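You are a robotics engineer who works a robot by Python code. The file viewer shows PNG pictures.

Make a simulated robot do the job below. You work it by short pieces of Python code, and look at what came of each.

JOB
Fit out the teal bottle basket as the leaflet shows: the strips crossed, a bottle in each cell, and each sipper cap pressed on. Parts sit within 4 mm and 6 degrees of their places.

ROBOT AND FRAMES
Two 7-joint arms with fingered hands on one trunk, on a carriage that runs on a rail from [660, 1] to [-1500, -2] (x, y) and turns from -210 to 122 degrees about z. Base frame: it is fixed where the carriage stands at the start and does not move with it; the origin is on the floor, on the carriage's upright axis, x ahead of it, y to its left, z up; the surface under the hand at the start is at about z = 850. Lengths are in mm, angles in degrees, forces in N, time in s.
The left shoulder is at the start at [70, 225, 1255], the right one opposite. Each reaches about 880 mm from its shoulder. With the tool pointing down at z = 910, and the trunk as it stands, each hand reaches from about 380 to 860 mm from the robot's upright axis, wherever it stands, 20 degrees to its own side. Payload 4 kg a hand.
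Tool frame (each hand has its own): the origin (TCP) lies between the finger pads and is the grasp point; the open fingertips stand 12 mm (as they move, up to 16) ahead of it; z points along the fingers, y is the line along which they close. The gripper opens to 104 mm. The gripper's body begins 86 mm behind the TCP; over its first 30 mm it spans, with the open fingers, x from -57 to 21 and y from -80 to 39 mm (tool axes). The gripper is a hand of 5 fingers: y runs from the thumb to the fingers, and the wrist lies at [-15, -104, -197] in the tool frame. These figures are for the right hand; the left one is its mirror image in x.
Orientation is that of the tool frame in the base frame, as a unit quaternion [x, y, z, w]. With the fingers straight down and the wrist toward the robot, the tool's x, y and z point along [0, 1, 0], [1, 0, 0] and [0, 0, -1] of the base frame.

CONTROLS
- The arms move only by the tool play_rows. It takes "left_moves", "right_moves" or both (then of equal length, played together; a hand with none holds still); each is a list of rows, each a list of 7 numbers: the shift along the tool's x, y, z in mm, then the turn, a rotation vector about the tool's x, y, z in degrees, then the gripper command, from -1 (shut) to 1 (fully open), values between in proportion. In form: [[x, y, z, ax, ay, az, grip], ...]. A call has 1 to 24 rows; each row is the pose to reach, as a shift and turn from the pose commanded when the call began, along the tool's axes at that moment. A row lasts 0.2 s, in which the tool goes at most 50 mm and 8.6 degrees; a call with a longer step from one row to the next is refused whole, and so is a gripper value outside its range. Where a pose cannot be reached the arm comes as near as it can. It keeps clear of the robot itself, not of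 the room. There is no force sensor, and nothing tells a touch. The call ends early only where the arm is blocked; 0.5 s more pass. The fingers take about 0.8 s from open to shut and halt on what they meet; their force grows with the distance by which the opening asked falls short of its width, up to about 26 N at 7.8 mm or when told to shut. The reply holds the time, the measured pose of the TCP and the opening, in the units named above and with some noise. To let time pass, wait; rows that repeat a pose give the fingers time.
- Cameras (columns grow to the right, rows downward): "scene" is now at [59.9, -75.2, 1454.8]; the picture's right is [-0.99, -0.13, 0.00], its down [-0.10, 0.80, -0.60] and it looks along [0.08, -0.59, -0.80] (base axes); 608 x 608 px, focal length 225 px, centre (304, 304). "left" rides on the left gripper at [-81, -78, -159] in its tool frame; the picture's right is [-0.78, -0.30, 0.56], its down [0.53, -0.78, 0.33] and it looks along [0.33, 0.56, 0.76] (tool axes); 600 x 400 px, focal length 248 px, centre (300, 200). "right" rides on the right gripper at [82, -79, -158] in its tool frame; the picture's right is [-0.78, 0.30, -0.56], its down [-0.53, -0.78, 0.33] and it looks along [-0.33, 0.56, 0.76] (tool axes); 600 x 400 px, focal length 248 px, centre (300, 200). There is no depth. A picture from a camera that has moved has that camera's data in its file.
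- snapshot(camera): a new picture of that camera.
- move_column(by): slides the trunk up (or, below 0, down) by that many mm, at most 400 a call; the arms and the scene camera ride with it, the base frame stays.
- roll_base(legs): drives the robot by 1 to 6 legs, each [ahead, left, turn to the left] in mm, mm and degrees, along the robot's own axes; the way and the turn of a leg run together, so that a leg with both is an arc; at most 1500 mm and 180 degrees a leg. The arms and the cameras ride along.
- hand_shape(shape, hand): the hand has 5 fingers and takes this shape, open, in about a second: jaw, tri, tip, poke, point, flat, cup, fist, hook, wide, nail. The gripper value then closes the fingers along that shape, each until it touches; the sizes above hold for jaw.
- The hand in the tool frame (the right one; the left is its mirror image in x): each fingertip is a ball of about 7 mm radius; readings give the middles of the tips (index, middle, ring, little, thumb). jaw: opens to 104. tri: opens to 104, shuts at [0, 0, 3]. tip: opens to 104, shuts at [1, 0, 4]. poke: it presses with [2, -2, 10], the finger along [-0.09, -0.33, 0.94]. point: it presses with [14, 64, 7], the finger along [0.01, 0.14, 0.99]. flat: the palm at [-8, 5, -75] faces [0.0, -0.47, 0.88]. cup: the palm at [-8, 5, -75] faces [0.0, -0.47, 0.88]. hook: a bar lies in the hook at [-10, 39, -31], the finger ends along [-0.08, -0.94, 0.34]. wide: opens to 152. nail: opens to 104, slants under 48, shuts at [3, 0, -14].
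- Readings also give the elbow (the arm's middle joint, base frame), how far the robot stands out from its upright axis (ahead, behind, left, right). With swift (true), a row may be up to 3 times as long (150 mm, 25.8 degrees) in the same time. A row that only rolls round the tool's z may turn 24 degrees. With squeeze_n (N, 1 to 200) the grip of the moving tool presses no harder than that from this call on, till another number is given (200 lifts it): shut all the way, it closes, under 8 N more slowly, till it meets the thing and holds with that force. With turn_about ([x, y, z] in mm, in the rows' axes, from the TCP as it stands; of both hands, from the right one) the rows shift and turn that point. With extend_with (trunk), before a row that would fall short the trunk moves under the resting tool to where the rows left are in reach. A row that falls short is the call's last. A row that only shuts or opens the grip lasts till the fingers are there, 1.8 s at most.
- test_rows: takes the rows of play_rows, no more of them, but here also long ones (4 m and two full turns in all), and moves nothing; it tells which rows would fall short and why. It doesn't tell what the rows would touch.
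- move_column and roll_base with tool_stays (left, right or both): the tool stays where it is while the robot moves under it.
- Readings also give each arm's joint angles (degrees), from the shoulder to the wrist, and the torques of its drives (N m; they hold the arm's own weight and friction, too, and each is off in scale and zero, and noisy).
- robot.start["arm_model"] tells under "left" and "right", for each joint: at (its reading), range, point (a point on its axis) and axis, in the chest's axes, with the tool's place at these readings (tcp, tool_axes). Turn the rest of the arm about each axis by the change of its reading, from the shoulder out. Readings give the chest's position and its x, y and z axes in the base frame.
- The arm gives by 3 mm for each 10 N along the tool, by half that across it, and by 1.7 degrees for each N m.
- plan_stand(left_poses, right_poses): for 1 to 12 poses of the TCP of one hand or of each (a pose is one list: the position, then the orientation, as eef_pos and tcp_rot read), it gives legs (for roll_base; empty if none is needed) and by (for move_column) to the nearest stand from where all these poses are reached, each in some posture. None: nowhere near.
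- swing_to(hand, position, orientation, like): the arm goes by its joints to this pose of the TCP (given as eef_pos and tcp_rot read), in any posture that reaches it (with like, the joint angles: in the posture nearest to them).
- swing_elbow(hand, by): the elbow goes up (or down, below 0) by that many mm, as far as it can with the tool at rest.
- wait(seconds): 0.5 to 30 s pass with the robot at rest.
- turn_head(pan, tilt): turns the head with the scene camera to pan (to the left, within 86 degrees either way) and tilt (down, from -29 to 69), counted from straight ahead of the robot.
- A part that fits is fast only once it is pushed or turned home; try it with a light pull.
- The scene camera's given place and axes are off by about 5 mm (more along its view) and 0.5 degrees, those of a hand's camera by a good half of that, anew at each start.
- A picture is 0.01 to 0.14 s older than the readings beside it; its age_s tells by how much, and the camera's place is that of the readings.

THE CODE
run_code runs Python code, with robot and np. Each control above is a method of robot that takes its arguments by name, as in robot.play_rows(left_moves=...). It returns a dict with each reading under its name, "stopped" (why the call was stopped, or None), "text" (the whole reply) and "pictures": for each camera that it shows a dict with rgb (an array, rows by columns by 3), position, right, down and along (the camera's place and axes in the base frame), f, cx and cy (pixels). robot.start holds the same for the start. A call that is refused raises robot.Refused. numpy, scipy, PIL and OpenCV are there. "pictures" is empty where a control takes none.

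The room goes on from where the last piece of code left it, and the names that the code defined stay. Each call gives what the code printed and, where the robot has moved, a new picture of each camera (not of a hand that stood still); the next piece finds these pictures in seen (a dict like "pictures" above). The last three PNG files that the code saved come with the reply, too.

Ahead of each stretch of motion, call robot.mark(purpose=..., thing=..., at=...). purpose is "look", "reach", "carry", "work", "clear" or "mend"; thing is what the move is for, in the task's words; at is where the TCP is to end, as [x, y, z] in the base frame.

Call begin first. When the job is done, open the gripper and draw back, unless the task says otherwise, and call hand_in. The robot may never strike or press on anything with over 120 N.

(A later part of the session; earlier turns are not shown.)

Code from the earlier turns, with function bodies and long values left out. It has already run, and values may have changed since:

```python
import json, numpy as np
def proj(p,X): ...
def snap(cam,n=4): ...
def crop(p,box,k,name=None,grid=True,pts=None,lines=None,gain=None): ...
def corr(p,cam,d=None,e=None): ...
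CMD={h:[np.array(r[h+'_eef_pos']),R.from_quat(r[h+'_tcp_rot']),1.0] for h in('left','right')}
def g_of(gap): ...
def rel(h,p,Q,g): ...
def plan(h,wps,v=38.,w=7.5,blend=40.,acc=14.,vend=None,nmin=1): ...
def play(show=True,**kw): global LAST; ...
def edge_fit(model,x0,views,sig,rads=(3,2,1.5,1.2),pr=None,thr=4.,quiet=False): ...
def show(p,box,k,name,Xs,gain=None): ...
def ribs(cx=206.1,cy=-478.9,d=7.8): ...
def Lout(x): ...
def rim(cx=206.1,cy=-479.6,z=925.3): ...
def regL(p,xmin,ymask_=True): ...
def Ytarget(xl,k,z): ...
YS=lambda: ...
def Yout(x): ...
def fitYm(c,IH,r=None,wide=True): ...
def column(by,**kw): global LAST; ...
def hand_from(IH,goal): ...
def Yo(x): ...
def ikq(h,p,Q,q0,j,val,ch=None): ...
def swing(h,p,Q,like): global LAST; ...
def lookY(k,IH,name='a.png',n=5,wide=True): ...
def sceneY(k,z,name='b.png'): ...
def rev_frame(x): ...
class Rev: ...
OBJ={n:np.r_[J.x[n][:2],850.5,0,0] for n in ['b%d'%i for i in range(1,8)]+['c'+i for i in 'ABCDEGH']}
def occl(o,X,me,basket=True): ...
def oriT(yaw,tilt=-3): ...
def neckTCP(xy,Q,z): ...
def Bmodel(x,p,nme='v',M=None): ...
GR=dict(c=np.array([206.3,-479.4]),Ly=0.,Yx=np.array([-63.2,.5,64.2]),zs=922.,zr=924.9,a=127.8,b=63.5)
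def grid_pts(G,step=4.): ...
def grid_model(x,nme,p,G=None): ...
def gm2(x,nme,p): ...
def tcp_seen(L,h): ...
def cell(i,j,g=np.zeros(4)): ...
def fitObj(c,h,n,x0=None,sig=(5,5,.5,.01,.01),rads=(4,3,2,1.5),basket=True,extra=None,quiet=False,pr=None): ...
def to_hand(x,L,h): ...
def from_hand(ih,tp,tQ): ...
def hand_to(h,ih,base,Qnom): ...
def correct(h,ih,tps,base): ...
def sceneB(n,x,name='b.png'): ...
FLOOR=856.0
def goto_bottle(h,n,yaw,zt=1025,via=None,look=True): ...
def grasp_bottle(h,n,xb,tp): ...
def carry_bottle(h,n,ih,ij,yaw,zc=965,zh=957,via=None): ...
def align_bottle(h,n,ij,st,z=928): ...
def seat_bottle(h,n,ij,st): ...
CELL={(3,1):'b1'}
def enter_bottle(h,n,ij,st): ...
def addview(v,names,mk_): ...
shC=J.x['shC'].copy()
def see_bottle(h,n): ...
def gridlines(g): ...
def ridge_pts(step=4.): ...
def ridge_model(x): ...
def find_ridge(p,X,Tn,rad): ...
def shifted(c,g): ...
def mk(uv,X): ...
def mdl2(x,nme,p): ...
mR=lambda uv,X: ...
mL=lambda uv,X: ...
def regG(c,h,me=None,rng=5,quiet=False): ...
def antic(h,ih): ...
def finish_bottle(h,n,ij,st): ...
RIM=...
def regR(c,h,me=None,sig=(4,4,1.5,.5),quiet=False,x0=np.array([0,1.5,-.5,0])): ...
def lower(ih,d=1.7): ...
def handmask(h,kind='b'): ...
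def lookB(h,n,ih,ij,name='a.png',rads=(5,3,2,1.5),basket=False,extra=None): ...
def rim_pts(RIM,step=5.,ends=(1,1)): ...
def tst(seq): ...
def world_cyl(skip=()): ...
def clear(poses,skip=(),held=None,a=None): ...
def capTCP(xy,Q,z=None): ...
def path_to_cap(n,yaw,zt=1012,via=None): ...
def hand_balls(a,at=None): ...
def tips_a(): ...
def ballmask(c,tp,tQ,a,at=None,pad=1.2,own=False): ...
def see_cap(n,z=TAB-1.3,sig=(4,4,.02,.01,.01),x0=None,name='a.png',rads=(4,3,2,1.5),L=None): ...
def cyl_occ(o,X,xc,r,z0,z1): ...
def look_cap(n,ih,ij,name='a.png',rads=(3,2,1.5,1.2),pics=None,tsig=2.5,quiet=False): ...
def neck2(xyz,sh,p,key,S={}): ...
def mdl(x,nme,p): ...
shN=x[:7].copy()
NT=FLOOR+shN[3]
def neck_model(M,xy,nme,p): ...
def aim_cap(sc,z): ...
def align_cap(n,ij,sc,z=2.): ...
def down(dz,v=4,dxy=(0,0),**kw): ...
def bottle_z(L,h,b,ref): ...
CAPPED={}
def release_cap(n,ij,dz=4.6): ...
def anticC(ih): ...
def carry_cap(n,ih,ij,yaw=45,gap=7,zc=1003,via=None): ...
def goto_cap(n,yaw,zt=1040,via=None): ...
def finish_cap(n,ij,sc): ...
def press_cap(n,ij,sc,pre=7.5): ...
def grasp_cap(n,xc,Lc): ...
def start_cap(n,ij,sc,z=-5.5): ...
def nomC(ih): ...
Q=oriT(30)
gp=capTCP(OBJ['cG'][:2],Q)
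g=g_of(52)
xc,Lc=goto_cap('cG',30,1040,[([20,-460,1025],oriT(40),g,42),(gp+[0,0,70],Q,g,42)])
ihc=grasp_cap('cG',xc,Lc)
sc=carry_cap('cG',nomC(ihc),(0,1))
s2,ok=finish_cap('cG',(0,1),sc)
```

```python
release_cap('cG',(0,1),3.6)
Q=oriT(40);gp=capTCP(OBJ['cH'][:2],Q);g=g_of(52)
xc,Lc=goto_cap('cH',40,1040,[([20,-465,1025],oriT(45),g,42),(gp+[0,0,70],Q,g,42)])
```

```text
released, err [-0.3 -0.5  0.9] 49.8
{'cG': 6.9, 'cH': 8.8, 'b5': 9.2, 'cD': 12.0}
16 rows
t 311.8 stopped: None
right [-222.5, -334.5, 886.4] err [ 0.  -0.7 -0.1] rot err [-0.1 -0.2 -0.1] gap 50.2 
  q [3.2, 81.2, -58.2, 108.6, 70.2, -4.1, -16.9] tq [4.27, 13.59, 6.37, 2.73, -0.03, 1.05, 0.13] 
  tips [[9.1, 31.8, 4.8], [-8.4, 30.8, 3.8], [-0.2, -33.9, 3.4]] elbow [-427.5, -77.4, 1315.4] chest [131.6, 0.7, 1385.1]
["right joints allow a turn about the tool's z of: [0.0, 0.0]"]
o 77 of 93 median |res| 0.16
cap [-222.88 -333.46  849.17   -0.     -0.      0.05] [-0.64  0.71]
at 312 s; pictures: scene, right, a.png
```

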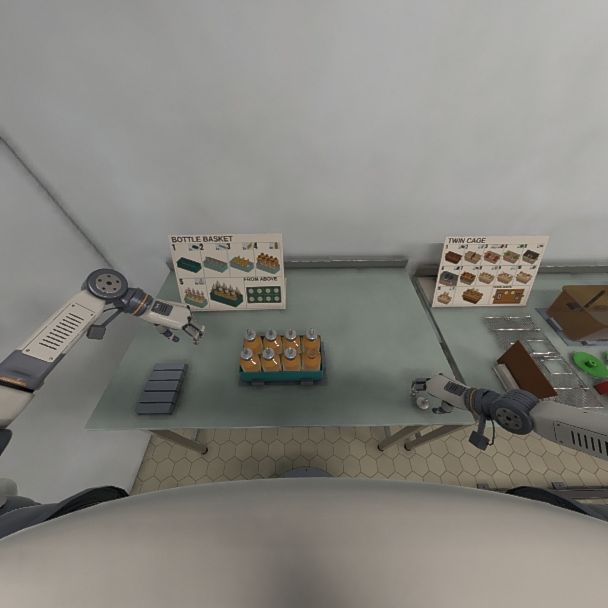

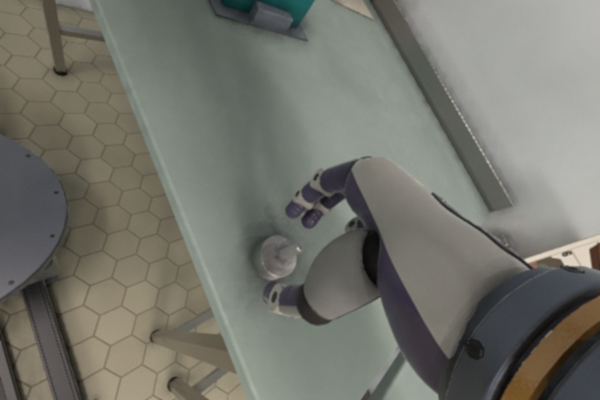

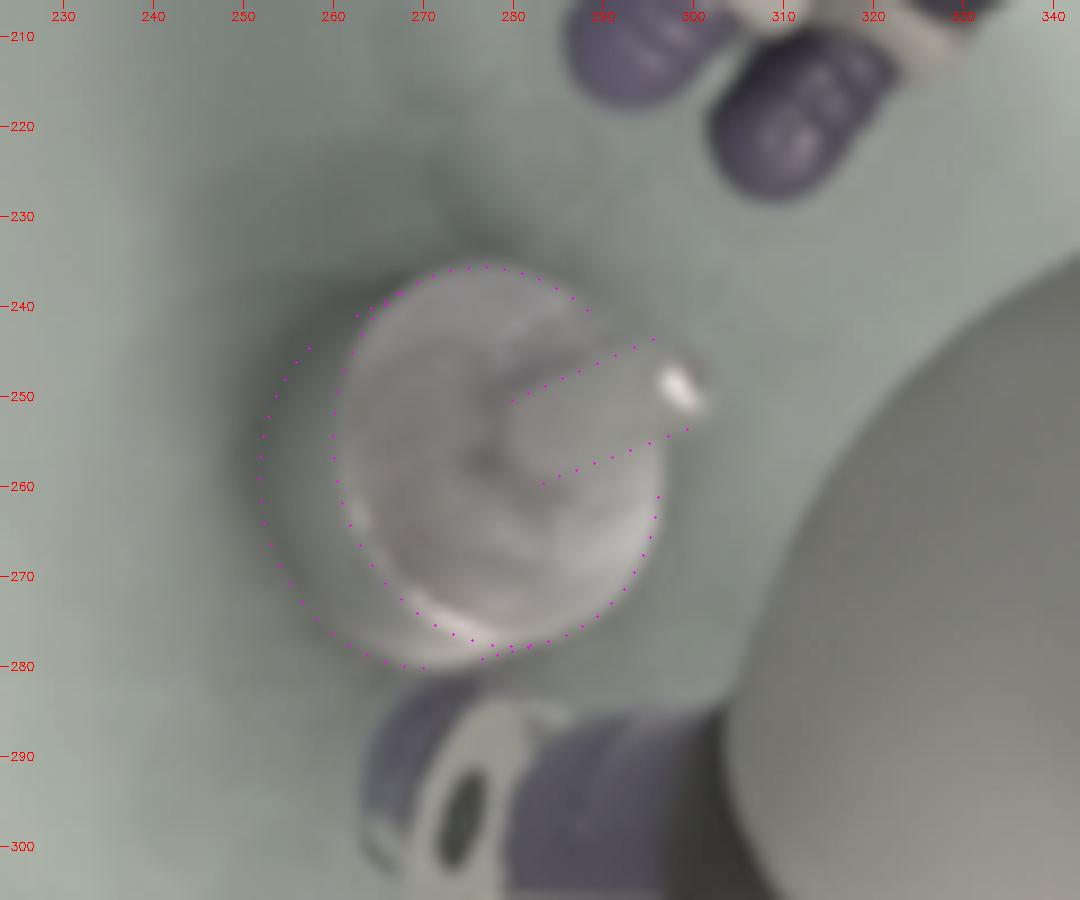

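```python
c=corr(s2['s1']['L']['right'],'right');g_=regR(c,'right')
x=edge_fit(lambda x,nme,p:neck2(np.r_[x,FLOOR],shN,p,0),cell(0,0),{'o':(shifted(c,g_),None,1)},[3,3],rads=(4,3,2,1.5));print(x-cell(0,0));OBJ['b7'][:2]=x
h='right';Q=CMD[h][1];gp=capTCP(xc[:2],Q);sv=list(CMD[h]);CMD[h]=[gp,Q,-1]
ps=plan(h,[(gp+[0,0,60],None,None,30),([25,-418,1017],oriT(45),None,42),([114,-446,1017],None,None,42),([114,-446,975],None,None,20)],blend=25);CMD[h]=sv
print(len(ps),robot.test_rows(right_moves=[rel(h,gp,Q,0)]+[rel(h,*x) for x in ps[:23]])['text'][:300])
```

```text
ridge 10 0.032 rim 47 0.30250000000000005 [-0.4   1.96 -2.69 -0.06]
o 94 of 120 median |res| 0.54
[ 1.39 -0.47]
15 every row is in reach
right fingertips at the last pose, as now bent (base frame): [[143.0, -463.0, 973.0], [131.0, -475.0, 974.0], [89.0, -457.0, 1031.0], [80.0, -464.0, 1037.0], [90.0, -422.0, 971.0]]
at 312 s; pictures: scene
```

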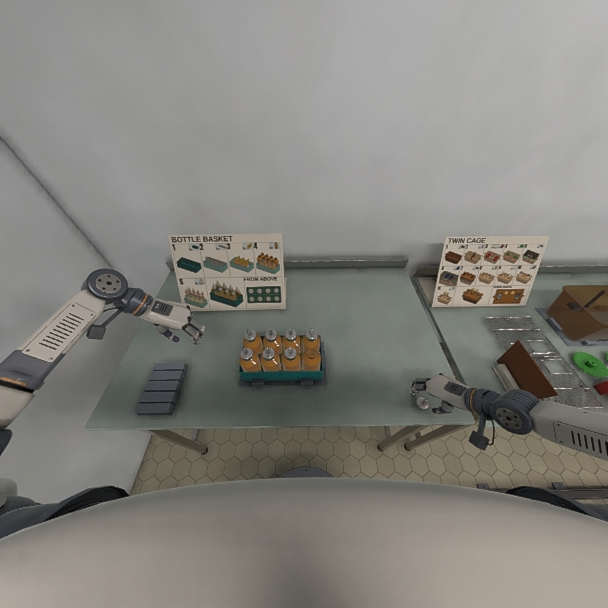

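```python
ihc=grasp_cap('cH',xc,Lc)
sc=carry_cap('cH',nomC(ihc),(0,0))
```

```text
cmd-seen [-0.84 -0.13  0.02]
1 rows
t 314.5 stopped: None
right [-222.1, -334.4, 863.2] err [ 0.6 -0.4  1.1] rot err [-0.1  0.1 -0.1] gap 26.5 
  q [8.0, 78.1, -64.4, 104.5, 74.4, -2.8, -22.2] tq [4.48, 12.01, 6.13, 2.15, 0.06, 0.93, 0.05] 
  tips [[8.2, 15.1, 4.4], [-8.5, 16.1, 3.4], [1.0, -26.0, 2.7]] elbow [-425.1, -82.2, 1299.4] chest [132.5, -0.2, 1384.6]
["right joints allow a turn about the tool's z of: [0.0, 0.0]"]
o 62 of 104 median |res| 0.14
cap [-226.37 -333.86  849.2    -2.54    0.14    0.07] [-4.14  0.32]
in hand (array([-2.94, -3.81, 13.68]), array([ 0.03,  0.02, -1.  ]))
{'b7': 3.5, 'cE': 19.5, 'b6': 22.1, 'cG': 25.4}
15 rows
t 318.0 stopped: None
right [116.3, -446.0, 1001.3] err [ 0.3 -0.5 -0.2] rot err [ 0.1 -0.   0.1] gap 25.6 
  q [26.1, 27.0, -52.3, 116.4, 28.7, -69.9, 15.5] tq [8.17, 0.33, 6.77, 5.66, -0.26, 1.12, 0.13] 
  tips [[8.2, 15.1, 4.4], [-8.1, 16.5, 4.2], [0.4, -26.4, 3.0]] elbow [-236.0, -212.4, 1112.1] chest [131.3, 0.7, 1384.4]
["right joints allow a turn about the tool's z of: [90.0, -210.0]"]
right.b 61 of 120 median |res| 0.31
right.c 73 of 124 median |res| 0.18
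left.b 48 of 120 median |res| 0.13
left.c 35 of 61 median |res| 0.12
cap-neck [-0.97  3.64  6.49] tilt [ 0.15 -0.56] offs [0.63 1.57 1.34] [ 0.35 -1.25  0.81] in hand [-1.81 -4.84 13.03] [-0.01  0.04 -1.  ] seen-cmd [1.08 1.02 0.12]
at 318 s; pictures: scene, right, b.png, a.png
```

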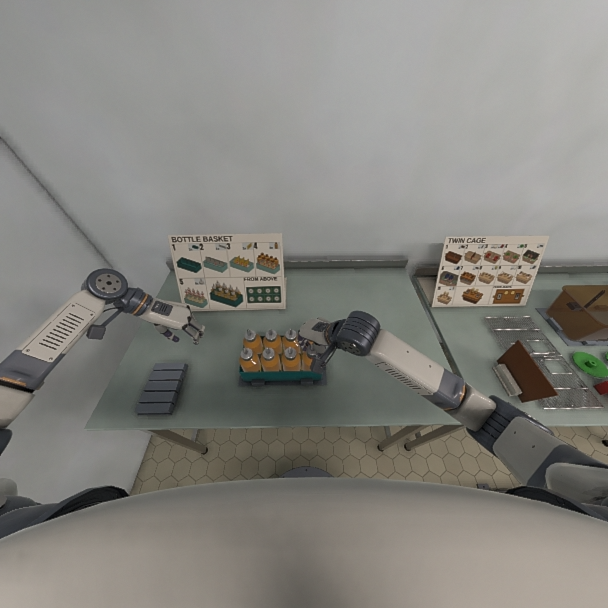

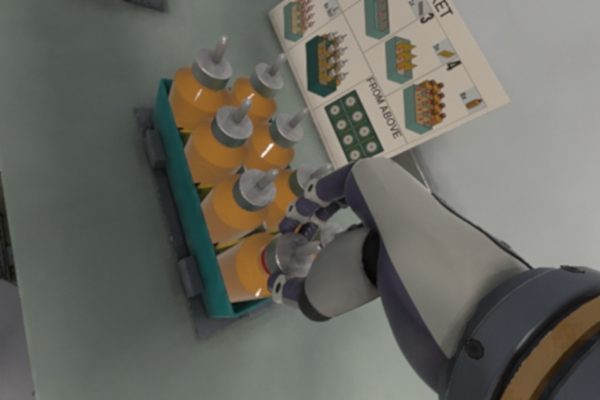

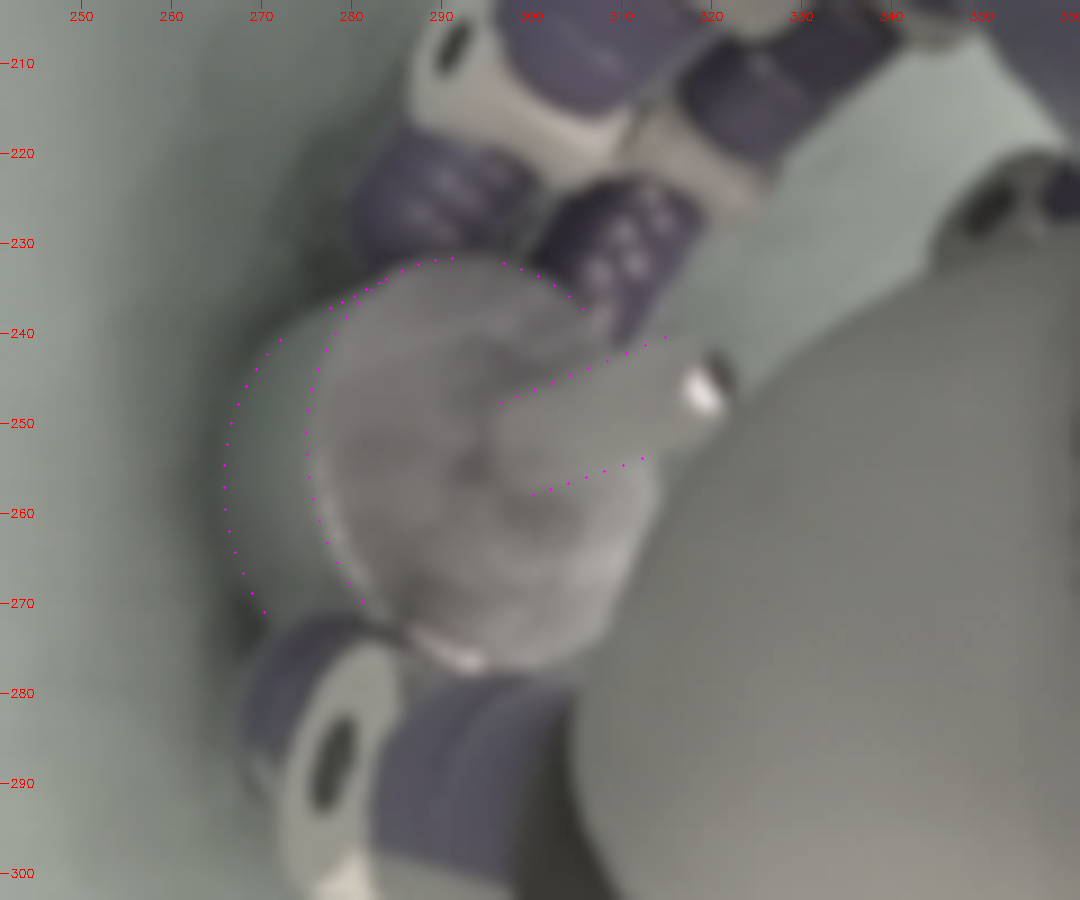

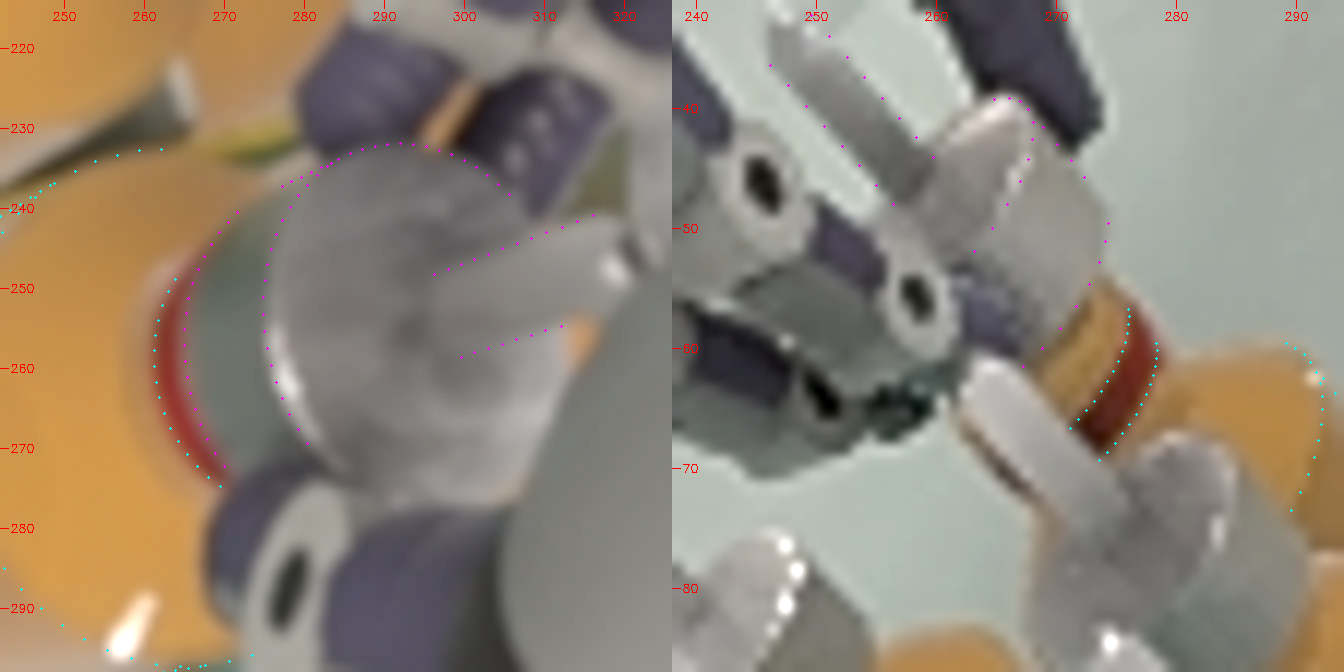

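```python
OBJ['b7'][:2]=cell(0,0)+[1.5,-2.6]
sc=look_cap('cH',sc['ih'],(0,0),name='b.png')
sc=align_cap('cH',(0,0),sc,3.)
```

```text
right.b 59 of 120 median |res| 0.3
right.c 71 of 126 median |res| 0.19
left.b 47 of 120 median |res| 0.17
left.c 34 of 61 median |res| 0.18
cap-neck [-0.95  3.77  6.69] tilt [ 0.19 -0.61] offs [0.52 3.64 1.25] [0.61 0.79 0.89] in hand [-1.75 -4.87 12.92] [-0.01  0.04 -1.  ] seen-cmd [1.08 1.02 0.12]
right.b 62 of 120 median |res| 0.3
right.c 71 of 124 median |res| 0.17
left.b 46 of 120 median |res| 0.2
left.c 38 of 61 median |res| 0.19
cap-neck [ 0.26 -0.55  2.72] tilt [-0.53 -0.04] offs [0.46 3.1  1.42] [0.3  1.27 1.02] in hand [-2.32 -4.23 13.75] [ 0.    0.03 -1.  ] seen-cmd [1.21 0.79 0.81]
at 319 s; pictures: scene, right, b.png, a.png
```

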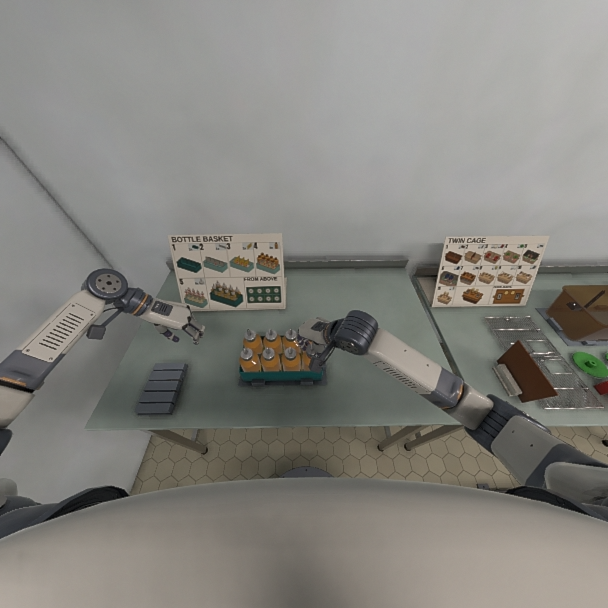

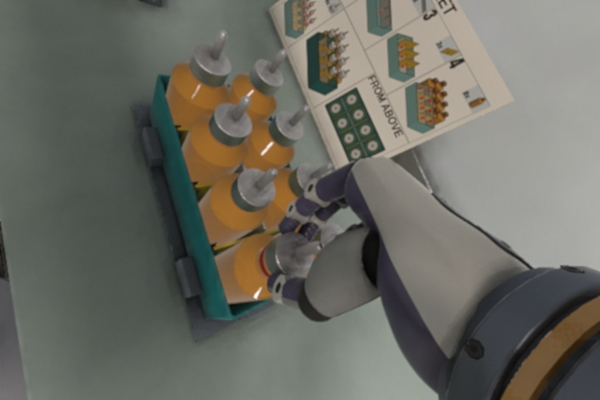

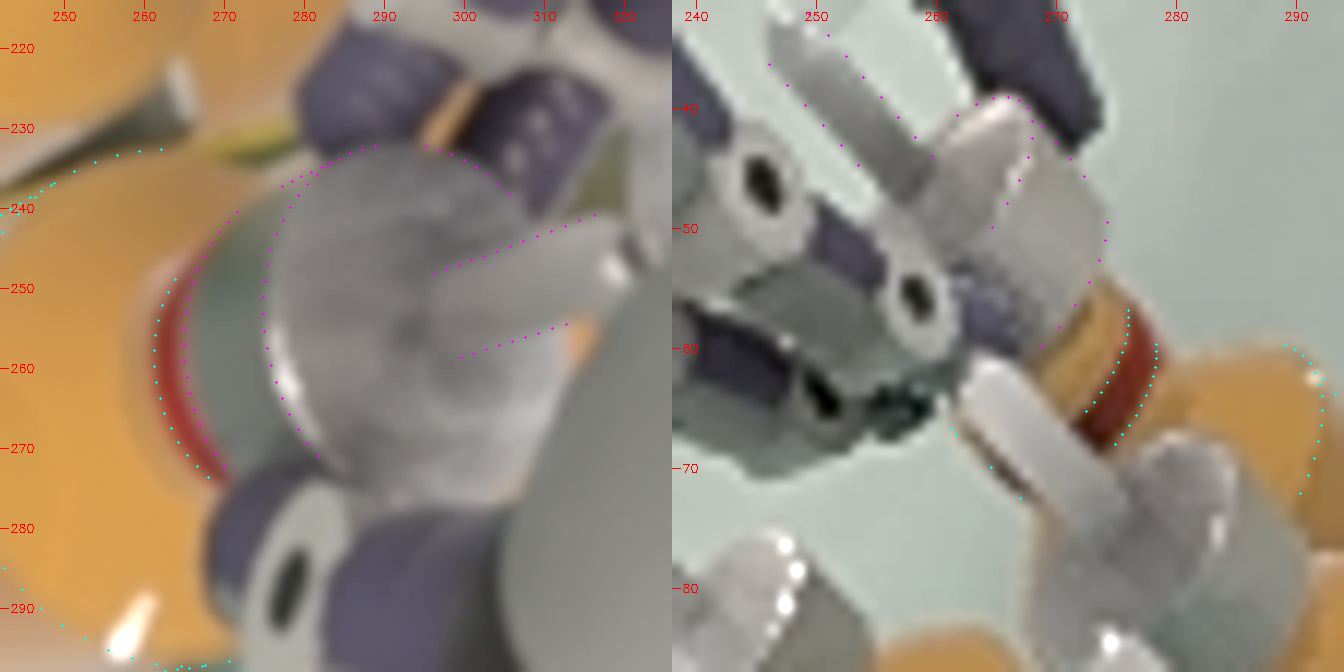

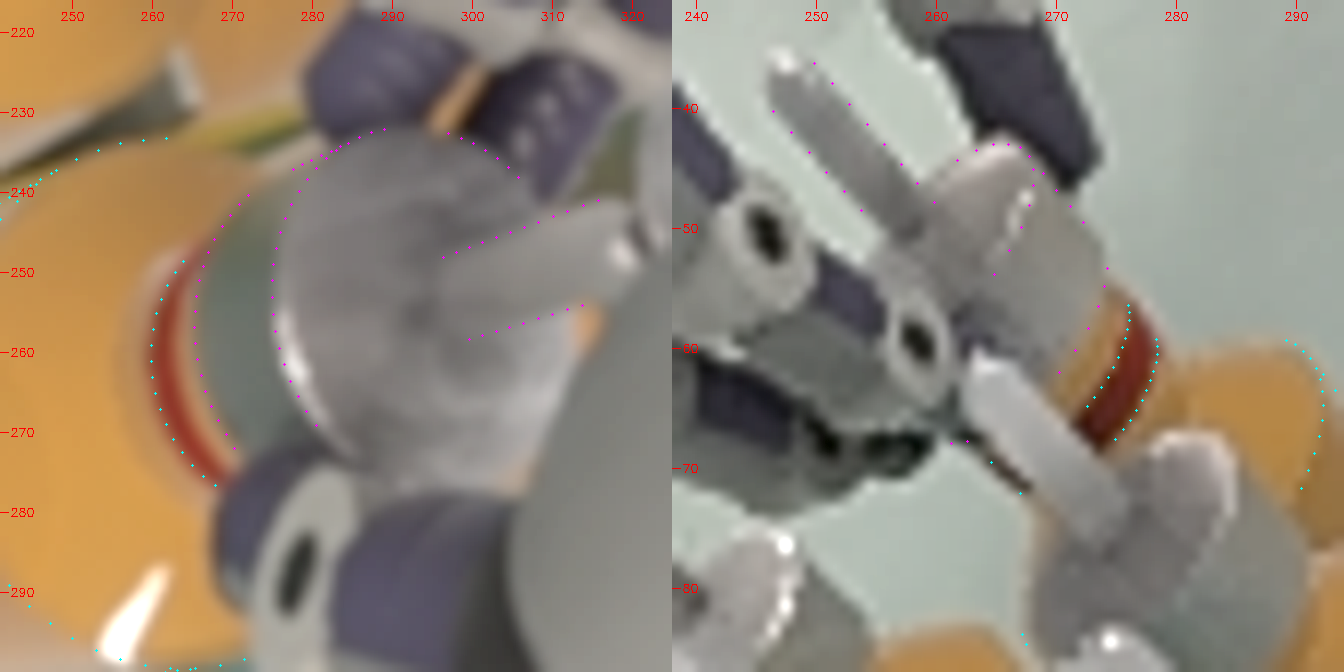

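```python
s2,ok=finish_cap('cH',(0,0),sc)
```

```text
right.b 41 of 120 median |res| 0.23
right.c 65 of 124 median |res| 0.18
left.b 44 of 120 median |res| 0.32
left.c 36 of 60 median |res| 0.16
cap-neck [-0.4  -0.32 -4.88] tilt [-0.07 -0.33] offs [0.33 4.42 0.79] [0.14 1.01 0.36] in hand [-2.   -4.51 13.35] [-0.01  0.03 -1.  ] seen-cmd [0.65 1.47 0.41]
on True err [-1.  -0.2  0.7]
t  None err [1.2 0.2 8.3] gap 25.1 tips [[8.2, 15.1, 4.4], [-8.9, 15.6, 2.2], [0.6, -27.0, 3.1]] tq [6.02, 2.24, 1.92, 1.94, 0.1, -0.48, 0.04]
cap-neck [  0.04  -0.09 -12.99] tilt [-0.49  0.43] offs [0.24 3.48 2.47] [-0.4   1.24  1.45] in hand [-2.1  -4.88 11.9 ] [ 0.    0.04 -1.  ] seen-cmd [1.16 0.45 8.08]
give 7.792077505419593
t  None err [-0.3 -0.3  1. ] gap 24.6 tips [[8.2, 15.1, 4.4], [-9.4, 17.1, 4.2], [0.6, -27.0, 3.1]] tq [9.33, -0.15, 6.62, 5.76, -0.2, 0.93, 0.18]
cap-neck [ -0.34  -0.19 -13.31] tilt [0.66 0.72] offs [-1.    4.51  6.04] [-1.55  3.15  7.1 ] in hand [-2.13 -4.96 13.45] [-0.01  0.05 -1.  ] seen-cmd [-0.35  1.26  0.06]
holds True rise of hand 4.76520228709046
at 322 s; pictures: scene, right, c.png, a.png, b.png
```

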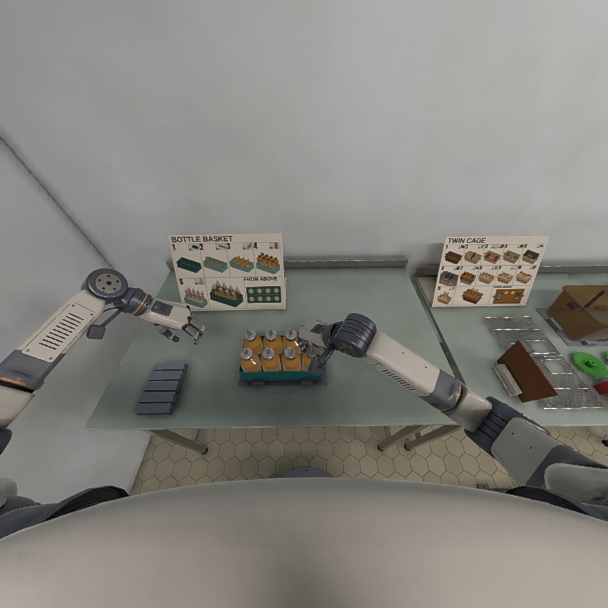

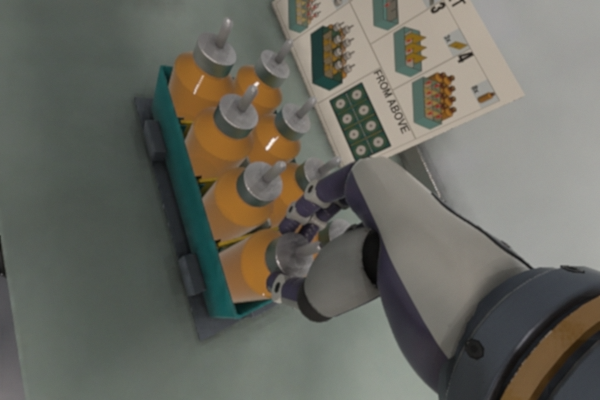

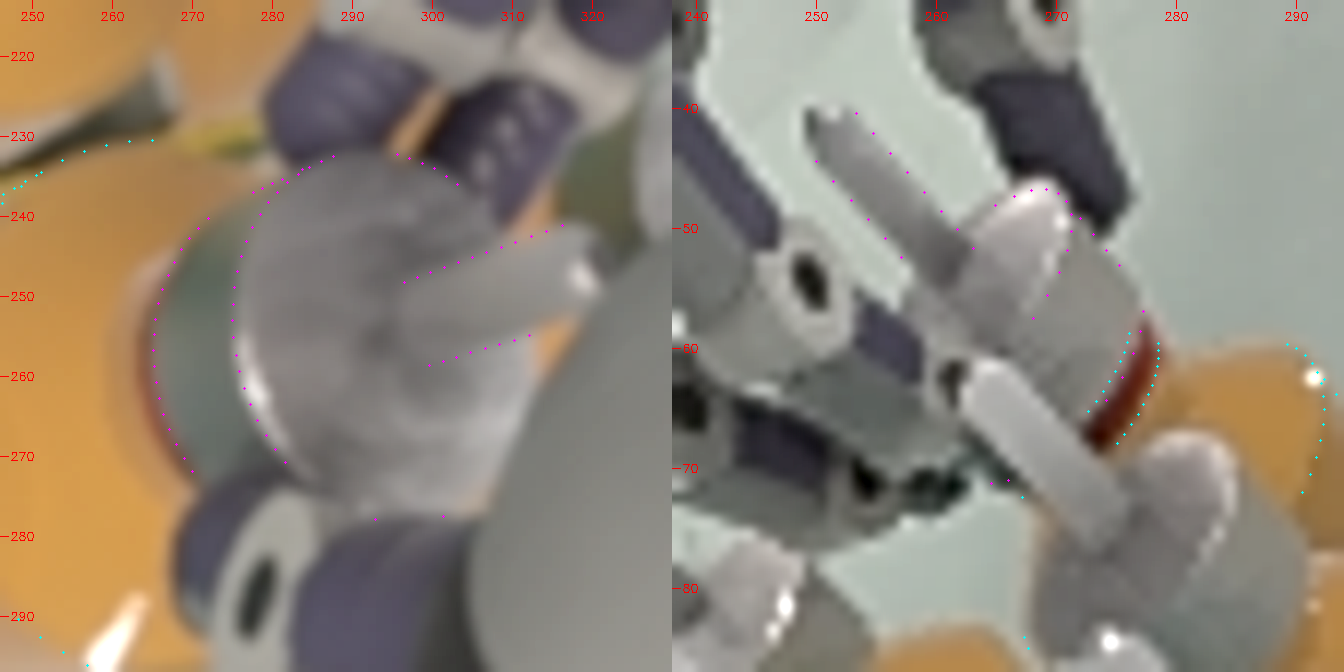

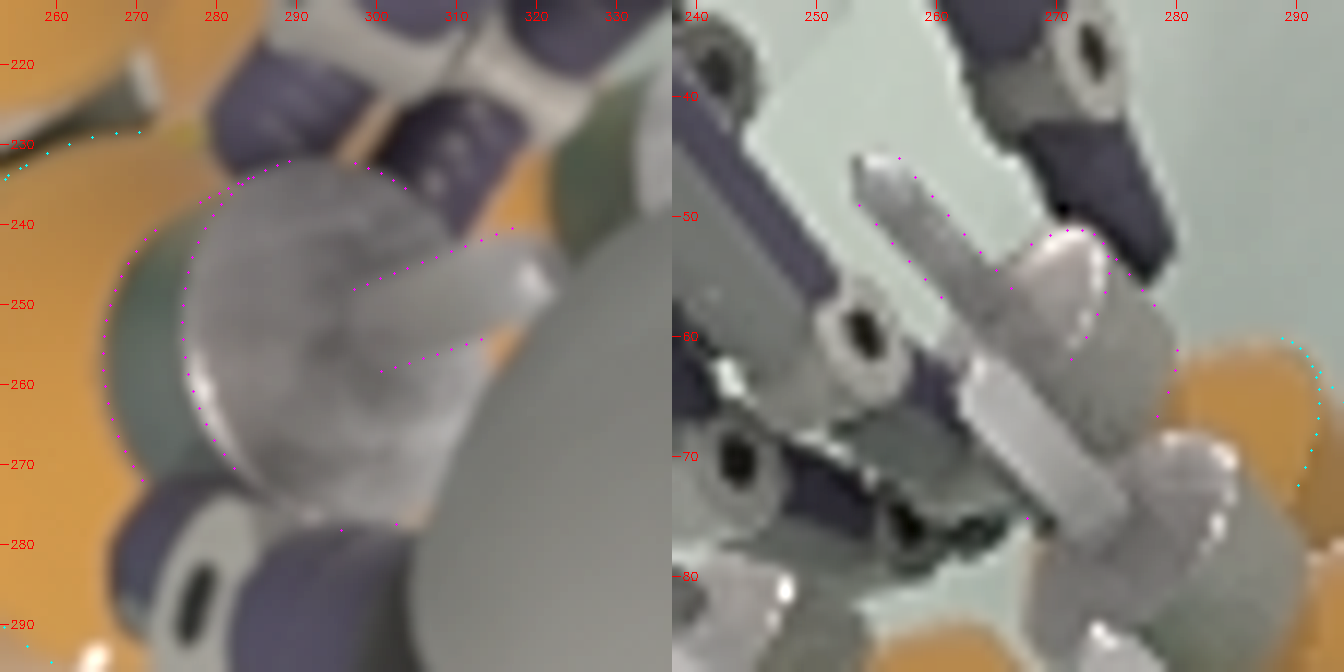

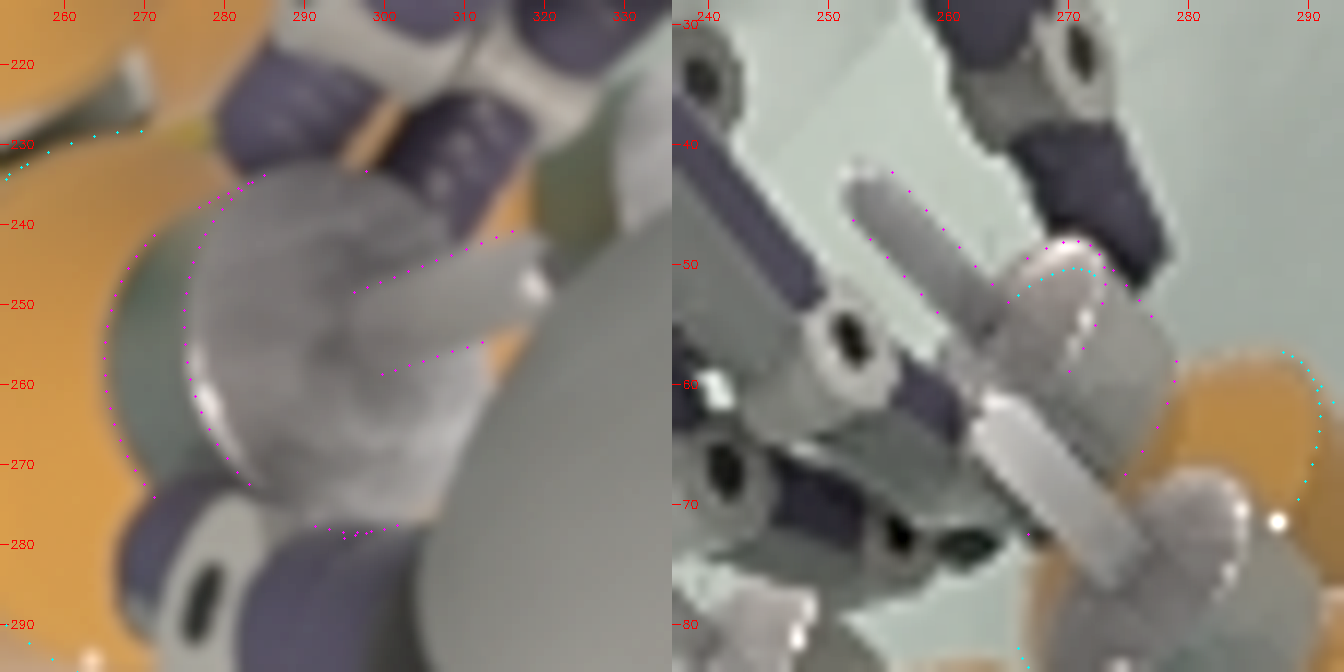

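```python
CMD['right'][0]=CMD['right'][0];h='right'
p=CMD[h][0]+[0,.5,-4.5];Q=CMD[h][1]
robot.mark(purpose="clear",thing="sipper cap",at=[-10,-425,1085])
play(right=plan(h,[(p,None,None,4)],nmin=2),show=False);play(right=[(p,Q,g_of(50))],show=False)
OBJ['cH']=np.r_[OBJ['b7'][:2]+[-1,1],NT-12.9,0,0];CAPPED[(0,0)]='cH'
ps=plan(h,[(np.r_[p[:2],1055],None,None,25),([-10,-425,1085],oriT(45),1.,35)],blend=22);print(clear(ps))
play(right=ps)
LR=snap('right',10);LL=snap('left',10);LS=snap('scene',10)
crop(LR,(80,20,330,270),5,'a.png',gain=1.3);crop(LL,(200,20,400,220),6,'b.png',gain=1.3);crop(LS,(220,305,350,400),10,'c.png',gain=1.3)
```

```text
{'cH': 4.9, 'b7': 8.6, 'cE': 9.7, 'b6': 12.2}
9 rows
t 327.0 stopped: None
right [-10.2, -423.5, 1084.9] err [-0.2  1.5 -0.1] rot err [-0.1 -0.   0. ] gap 103.0 
  q [23.5, 49.2, -35.8, 131.7, 50.2, -70.4, 11.2] tq [7.52, 5.66, 7.42, 3.84, -0.19, 1.03, 0.12] 
  tips [[8.7, 56.9, 3.9], [-8.1, 58.0, 4.0], [0.7, -59.7, 2.1]] elbow [-343.9, -169.2, 1178.8] chest [130.6, -0.4, 1384.6]
["right joints allow a turn about the tool's z of: [60.0, -210.0]"]
at 327 s; pictures: scene, right, a.png, b.png, c.png
```

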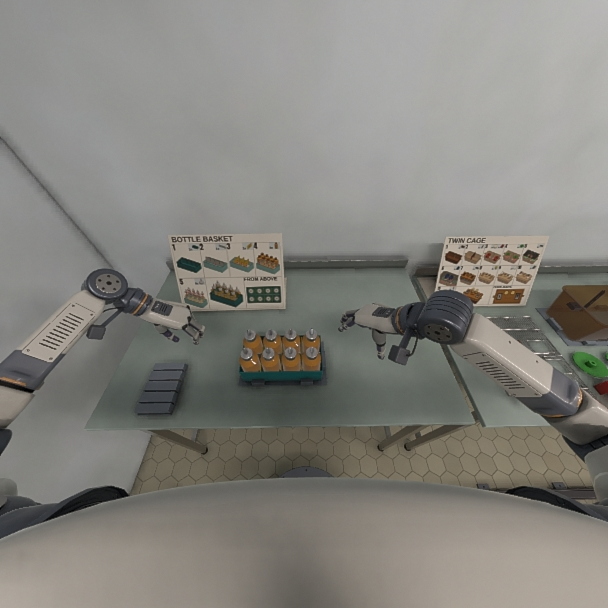

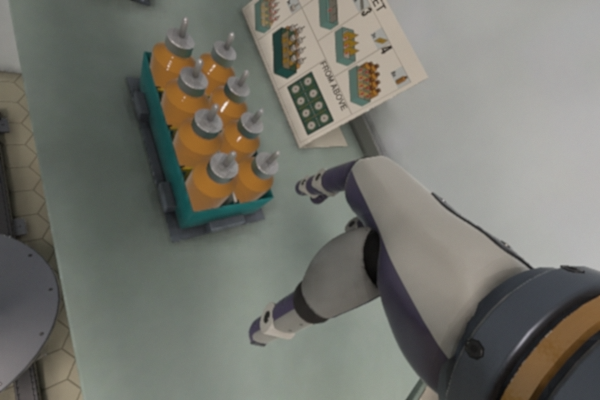

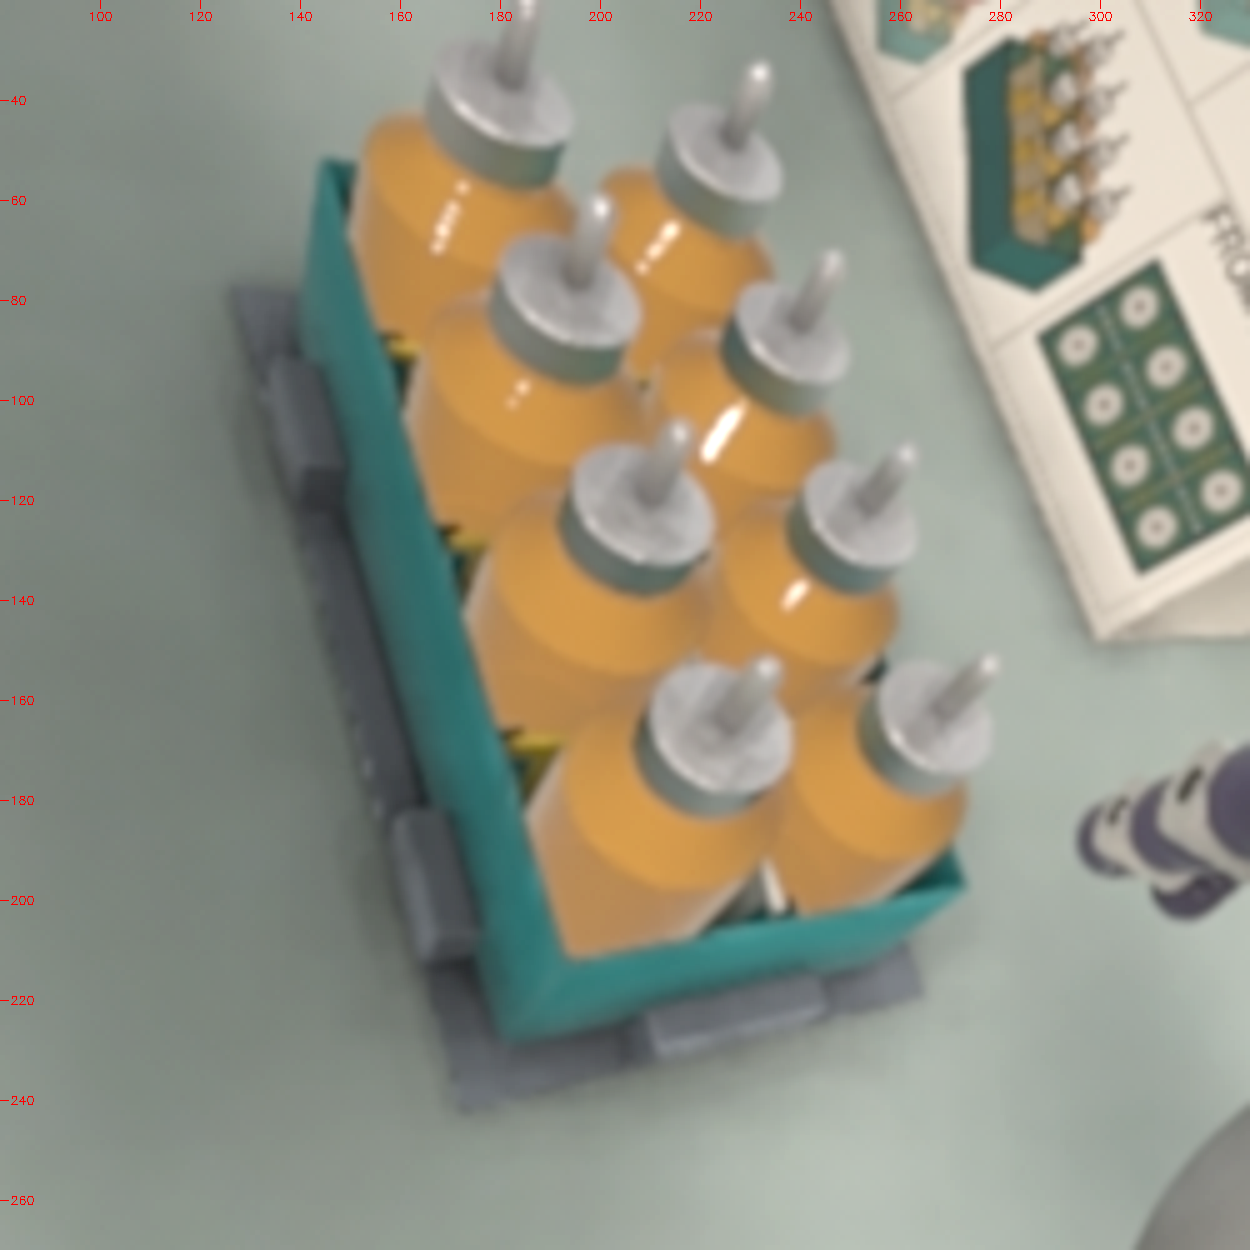

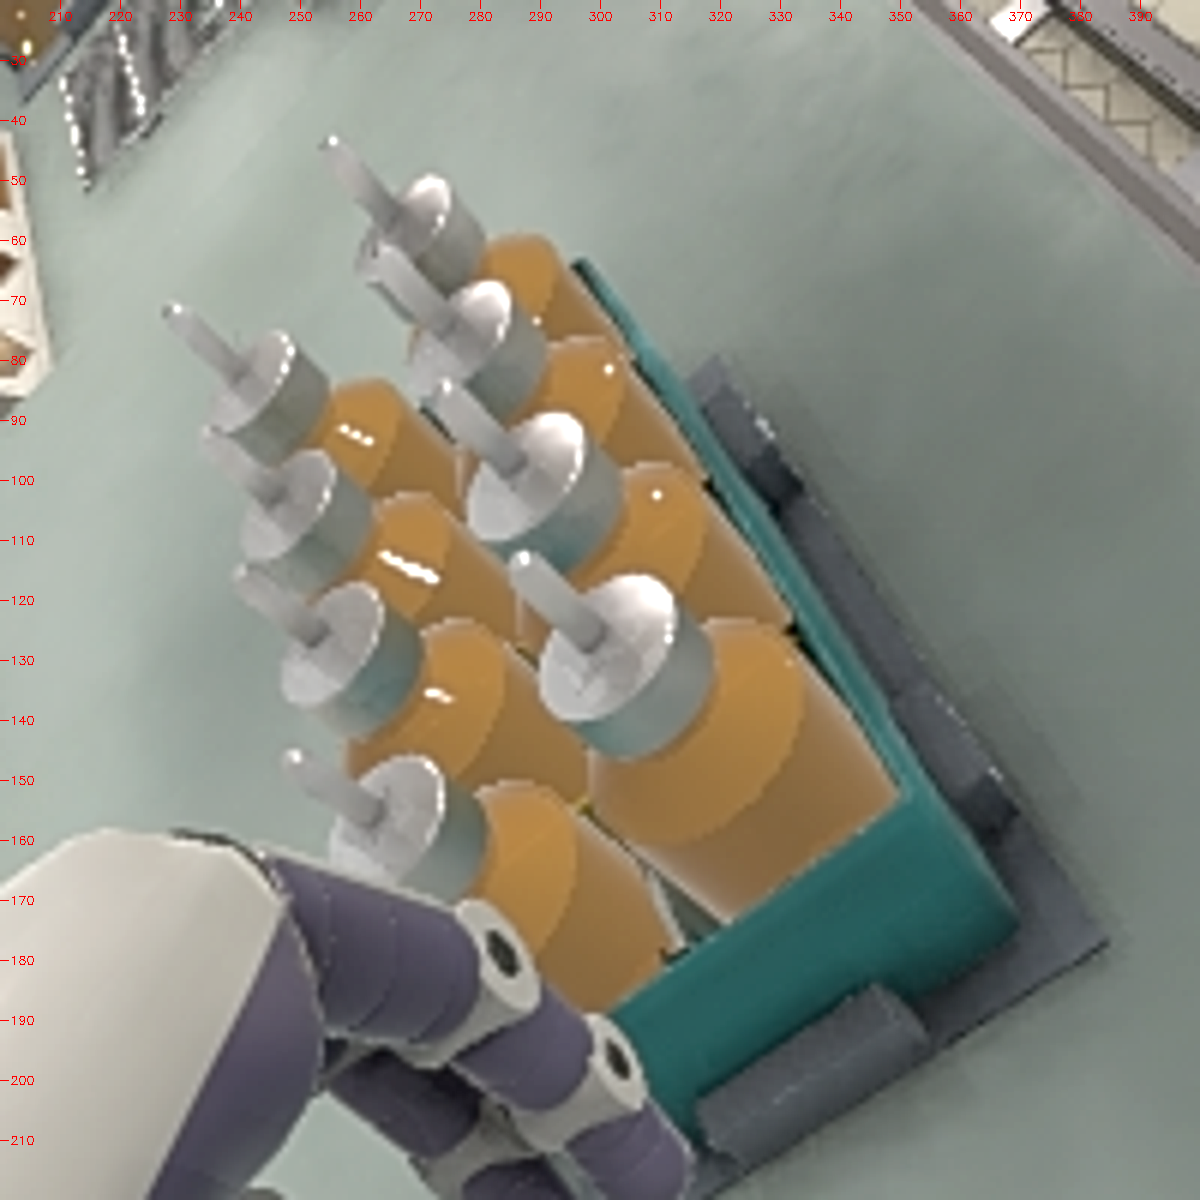

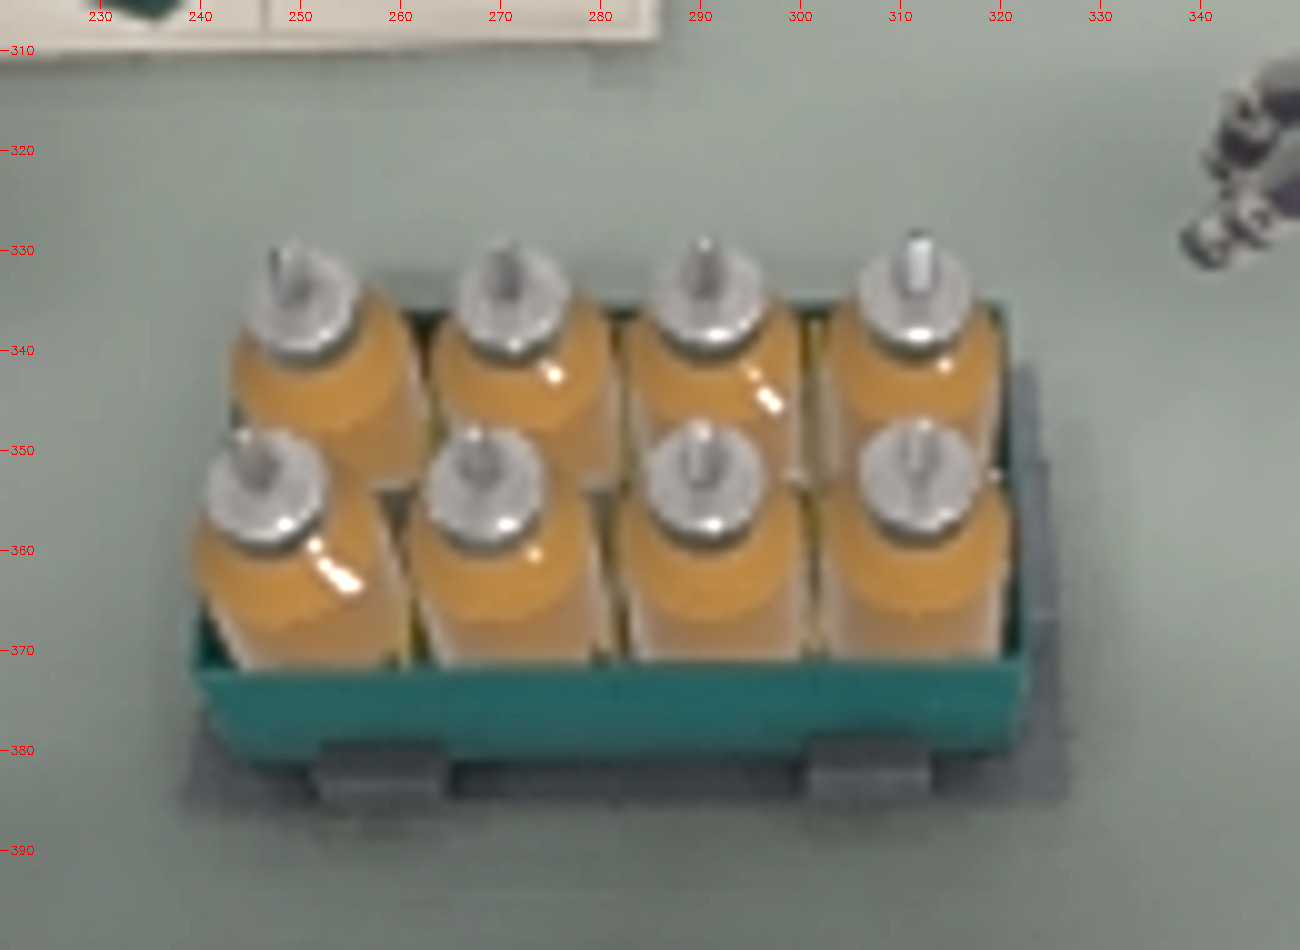

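```python
cs={'right':corr(LR,'right'),'left':corr(LL,'left'),'scene':corr(LS,'scene')}
keys=sorted(CAPPED);Mc={k:Rev('c',1.5) for k in keys};ID={}
for k in keys: OBJ[CAPPED[k]][:2]=OBJ[CELL[k]][:2]
def mdl(x,nme,p):
    j=list(cs).index(nme);Xs=[];Ts=[];ids=[]
    for i,k in enumerate(keys):
        X,T=Mc[k](np.r_[x[9+5*i:14+5*i],shC],nme,p);Xs.append(X+x[3*j:3*j+3]);Ts.append(T);ids+=[i]*len(X)
    ID[nme]=np.array(ids);return np.vstack(Xs),np.vstack(Ts)
def mkf(nme):
    def f(uv,X):
        ok=np.ones(len(X),bool) if nme!='left' else handmask('left')(uv,X)
        for i,k in enumerate(keys):
            m=ID[nme]==i;sv=OBJ.pop(CELL[k]);ok[m]&=occl(cs[nme]['position'],X[m],CAPPED[k],False);OBJ[CELL[k]]=sv
        return ok
    return f
x0=np.r_[0,2.5,-.5,-.5,1.7,1.2,0,0,0,np.concatenate([np.r_[cell(*k),NT-12.9,0,0] for k in keys])]
x=edge_fit(mdl,x0,{n:(cs[n],mkf(n),1) for n in cs},np.r_[[3]*9,[2,2,2,3,3]*8],rads=(2.5,2,1.5,1.2))
print(x[:9]);D=(x-x0)[9:].reshape(8,5)
for k,d in zip(keys,D): print(k,d)
ENDS=[1,1];g=regR(cs['right'],'right');c=shifted(cs['right'],g)
show(c,(130,40,290,230),6,'a.png',[rim_pts(RIM)[0],ridge_model(np.zeros(4))[0]]+[np.array([[GR['c'][0]+xx,GR['c'][1]+60,922]]) for xx in GR['Yx']],1.5)
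show(cs['left'],(220,35,340,180),8,'b.png',[mdl(x,'left',cs['left'])[0][mkf('left')(proj(cs['left'],mdl(x,'left',cs['left'])[0]),mdl(x,'left',cs['left'])[0])]],1.2)
print('right offset by basket',g[:3],'by caps',x[:3])
```

```text
right 509 of 560 median |res| 0.18
left 422 of 538 median |res| 0.19
scene 171 of 179 median |res| 0.17
[ 1.21  2.64  2.17  1.11  2.13  3.63 -0.26  2.99  3.36]
(0, 0) [ 1.07 -1.08  0.19 -1.3  -0.69]
(0, 1) [ 0.07  0.59  0.04 -1.56 -1.31]
(1, 0) [ 0.18 -0.2   0.3  -0.53 -1.41]
(1, 1) [ 0.38  0.48  0.5  -0.8  -0.47]
(2, 0) [ 0.57  0.13  0.41  0.05 -0.93]
(2, 1) [-2.18  0.82  0.28  0.02 -0.47]
(3, 0) [ 1.    0.01  0.57  0.11 -0.67]
(3, 1) [-0.62  0.33  0.44 -0.72 -0.84]
ridge 1 0.248 rim 71 0.23650000000000002 [ 1.4   2.01 -0.55 -0.04]
right offset by basket [ 1.4   2.01 -0.55] by caps [1.21 2.64 2.17]
at 327 s; pictures: a.png, b.png
```

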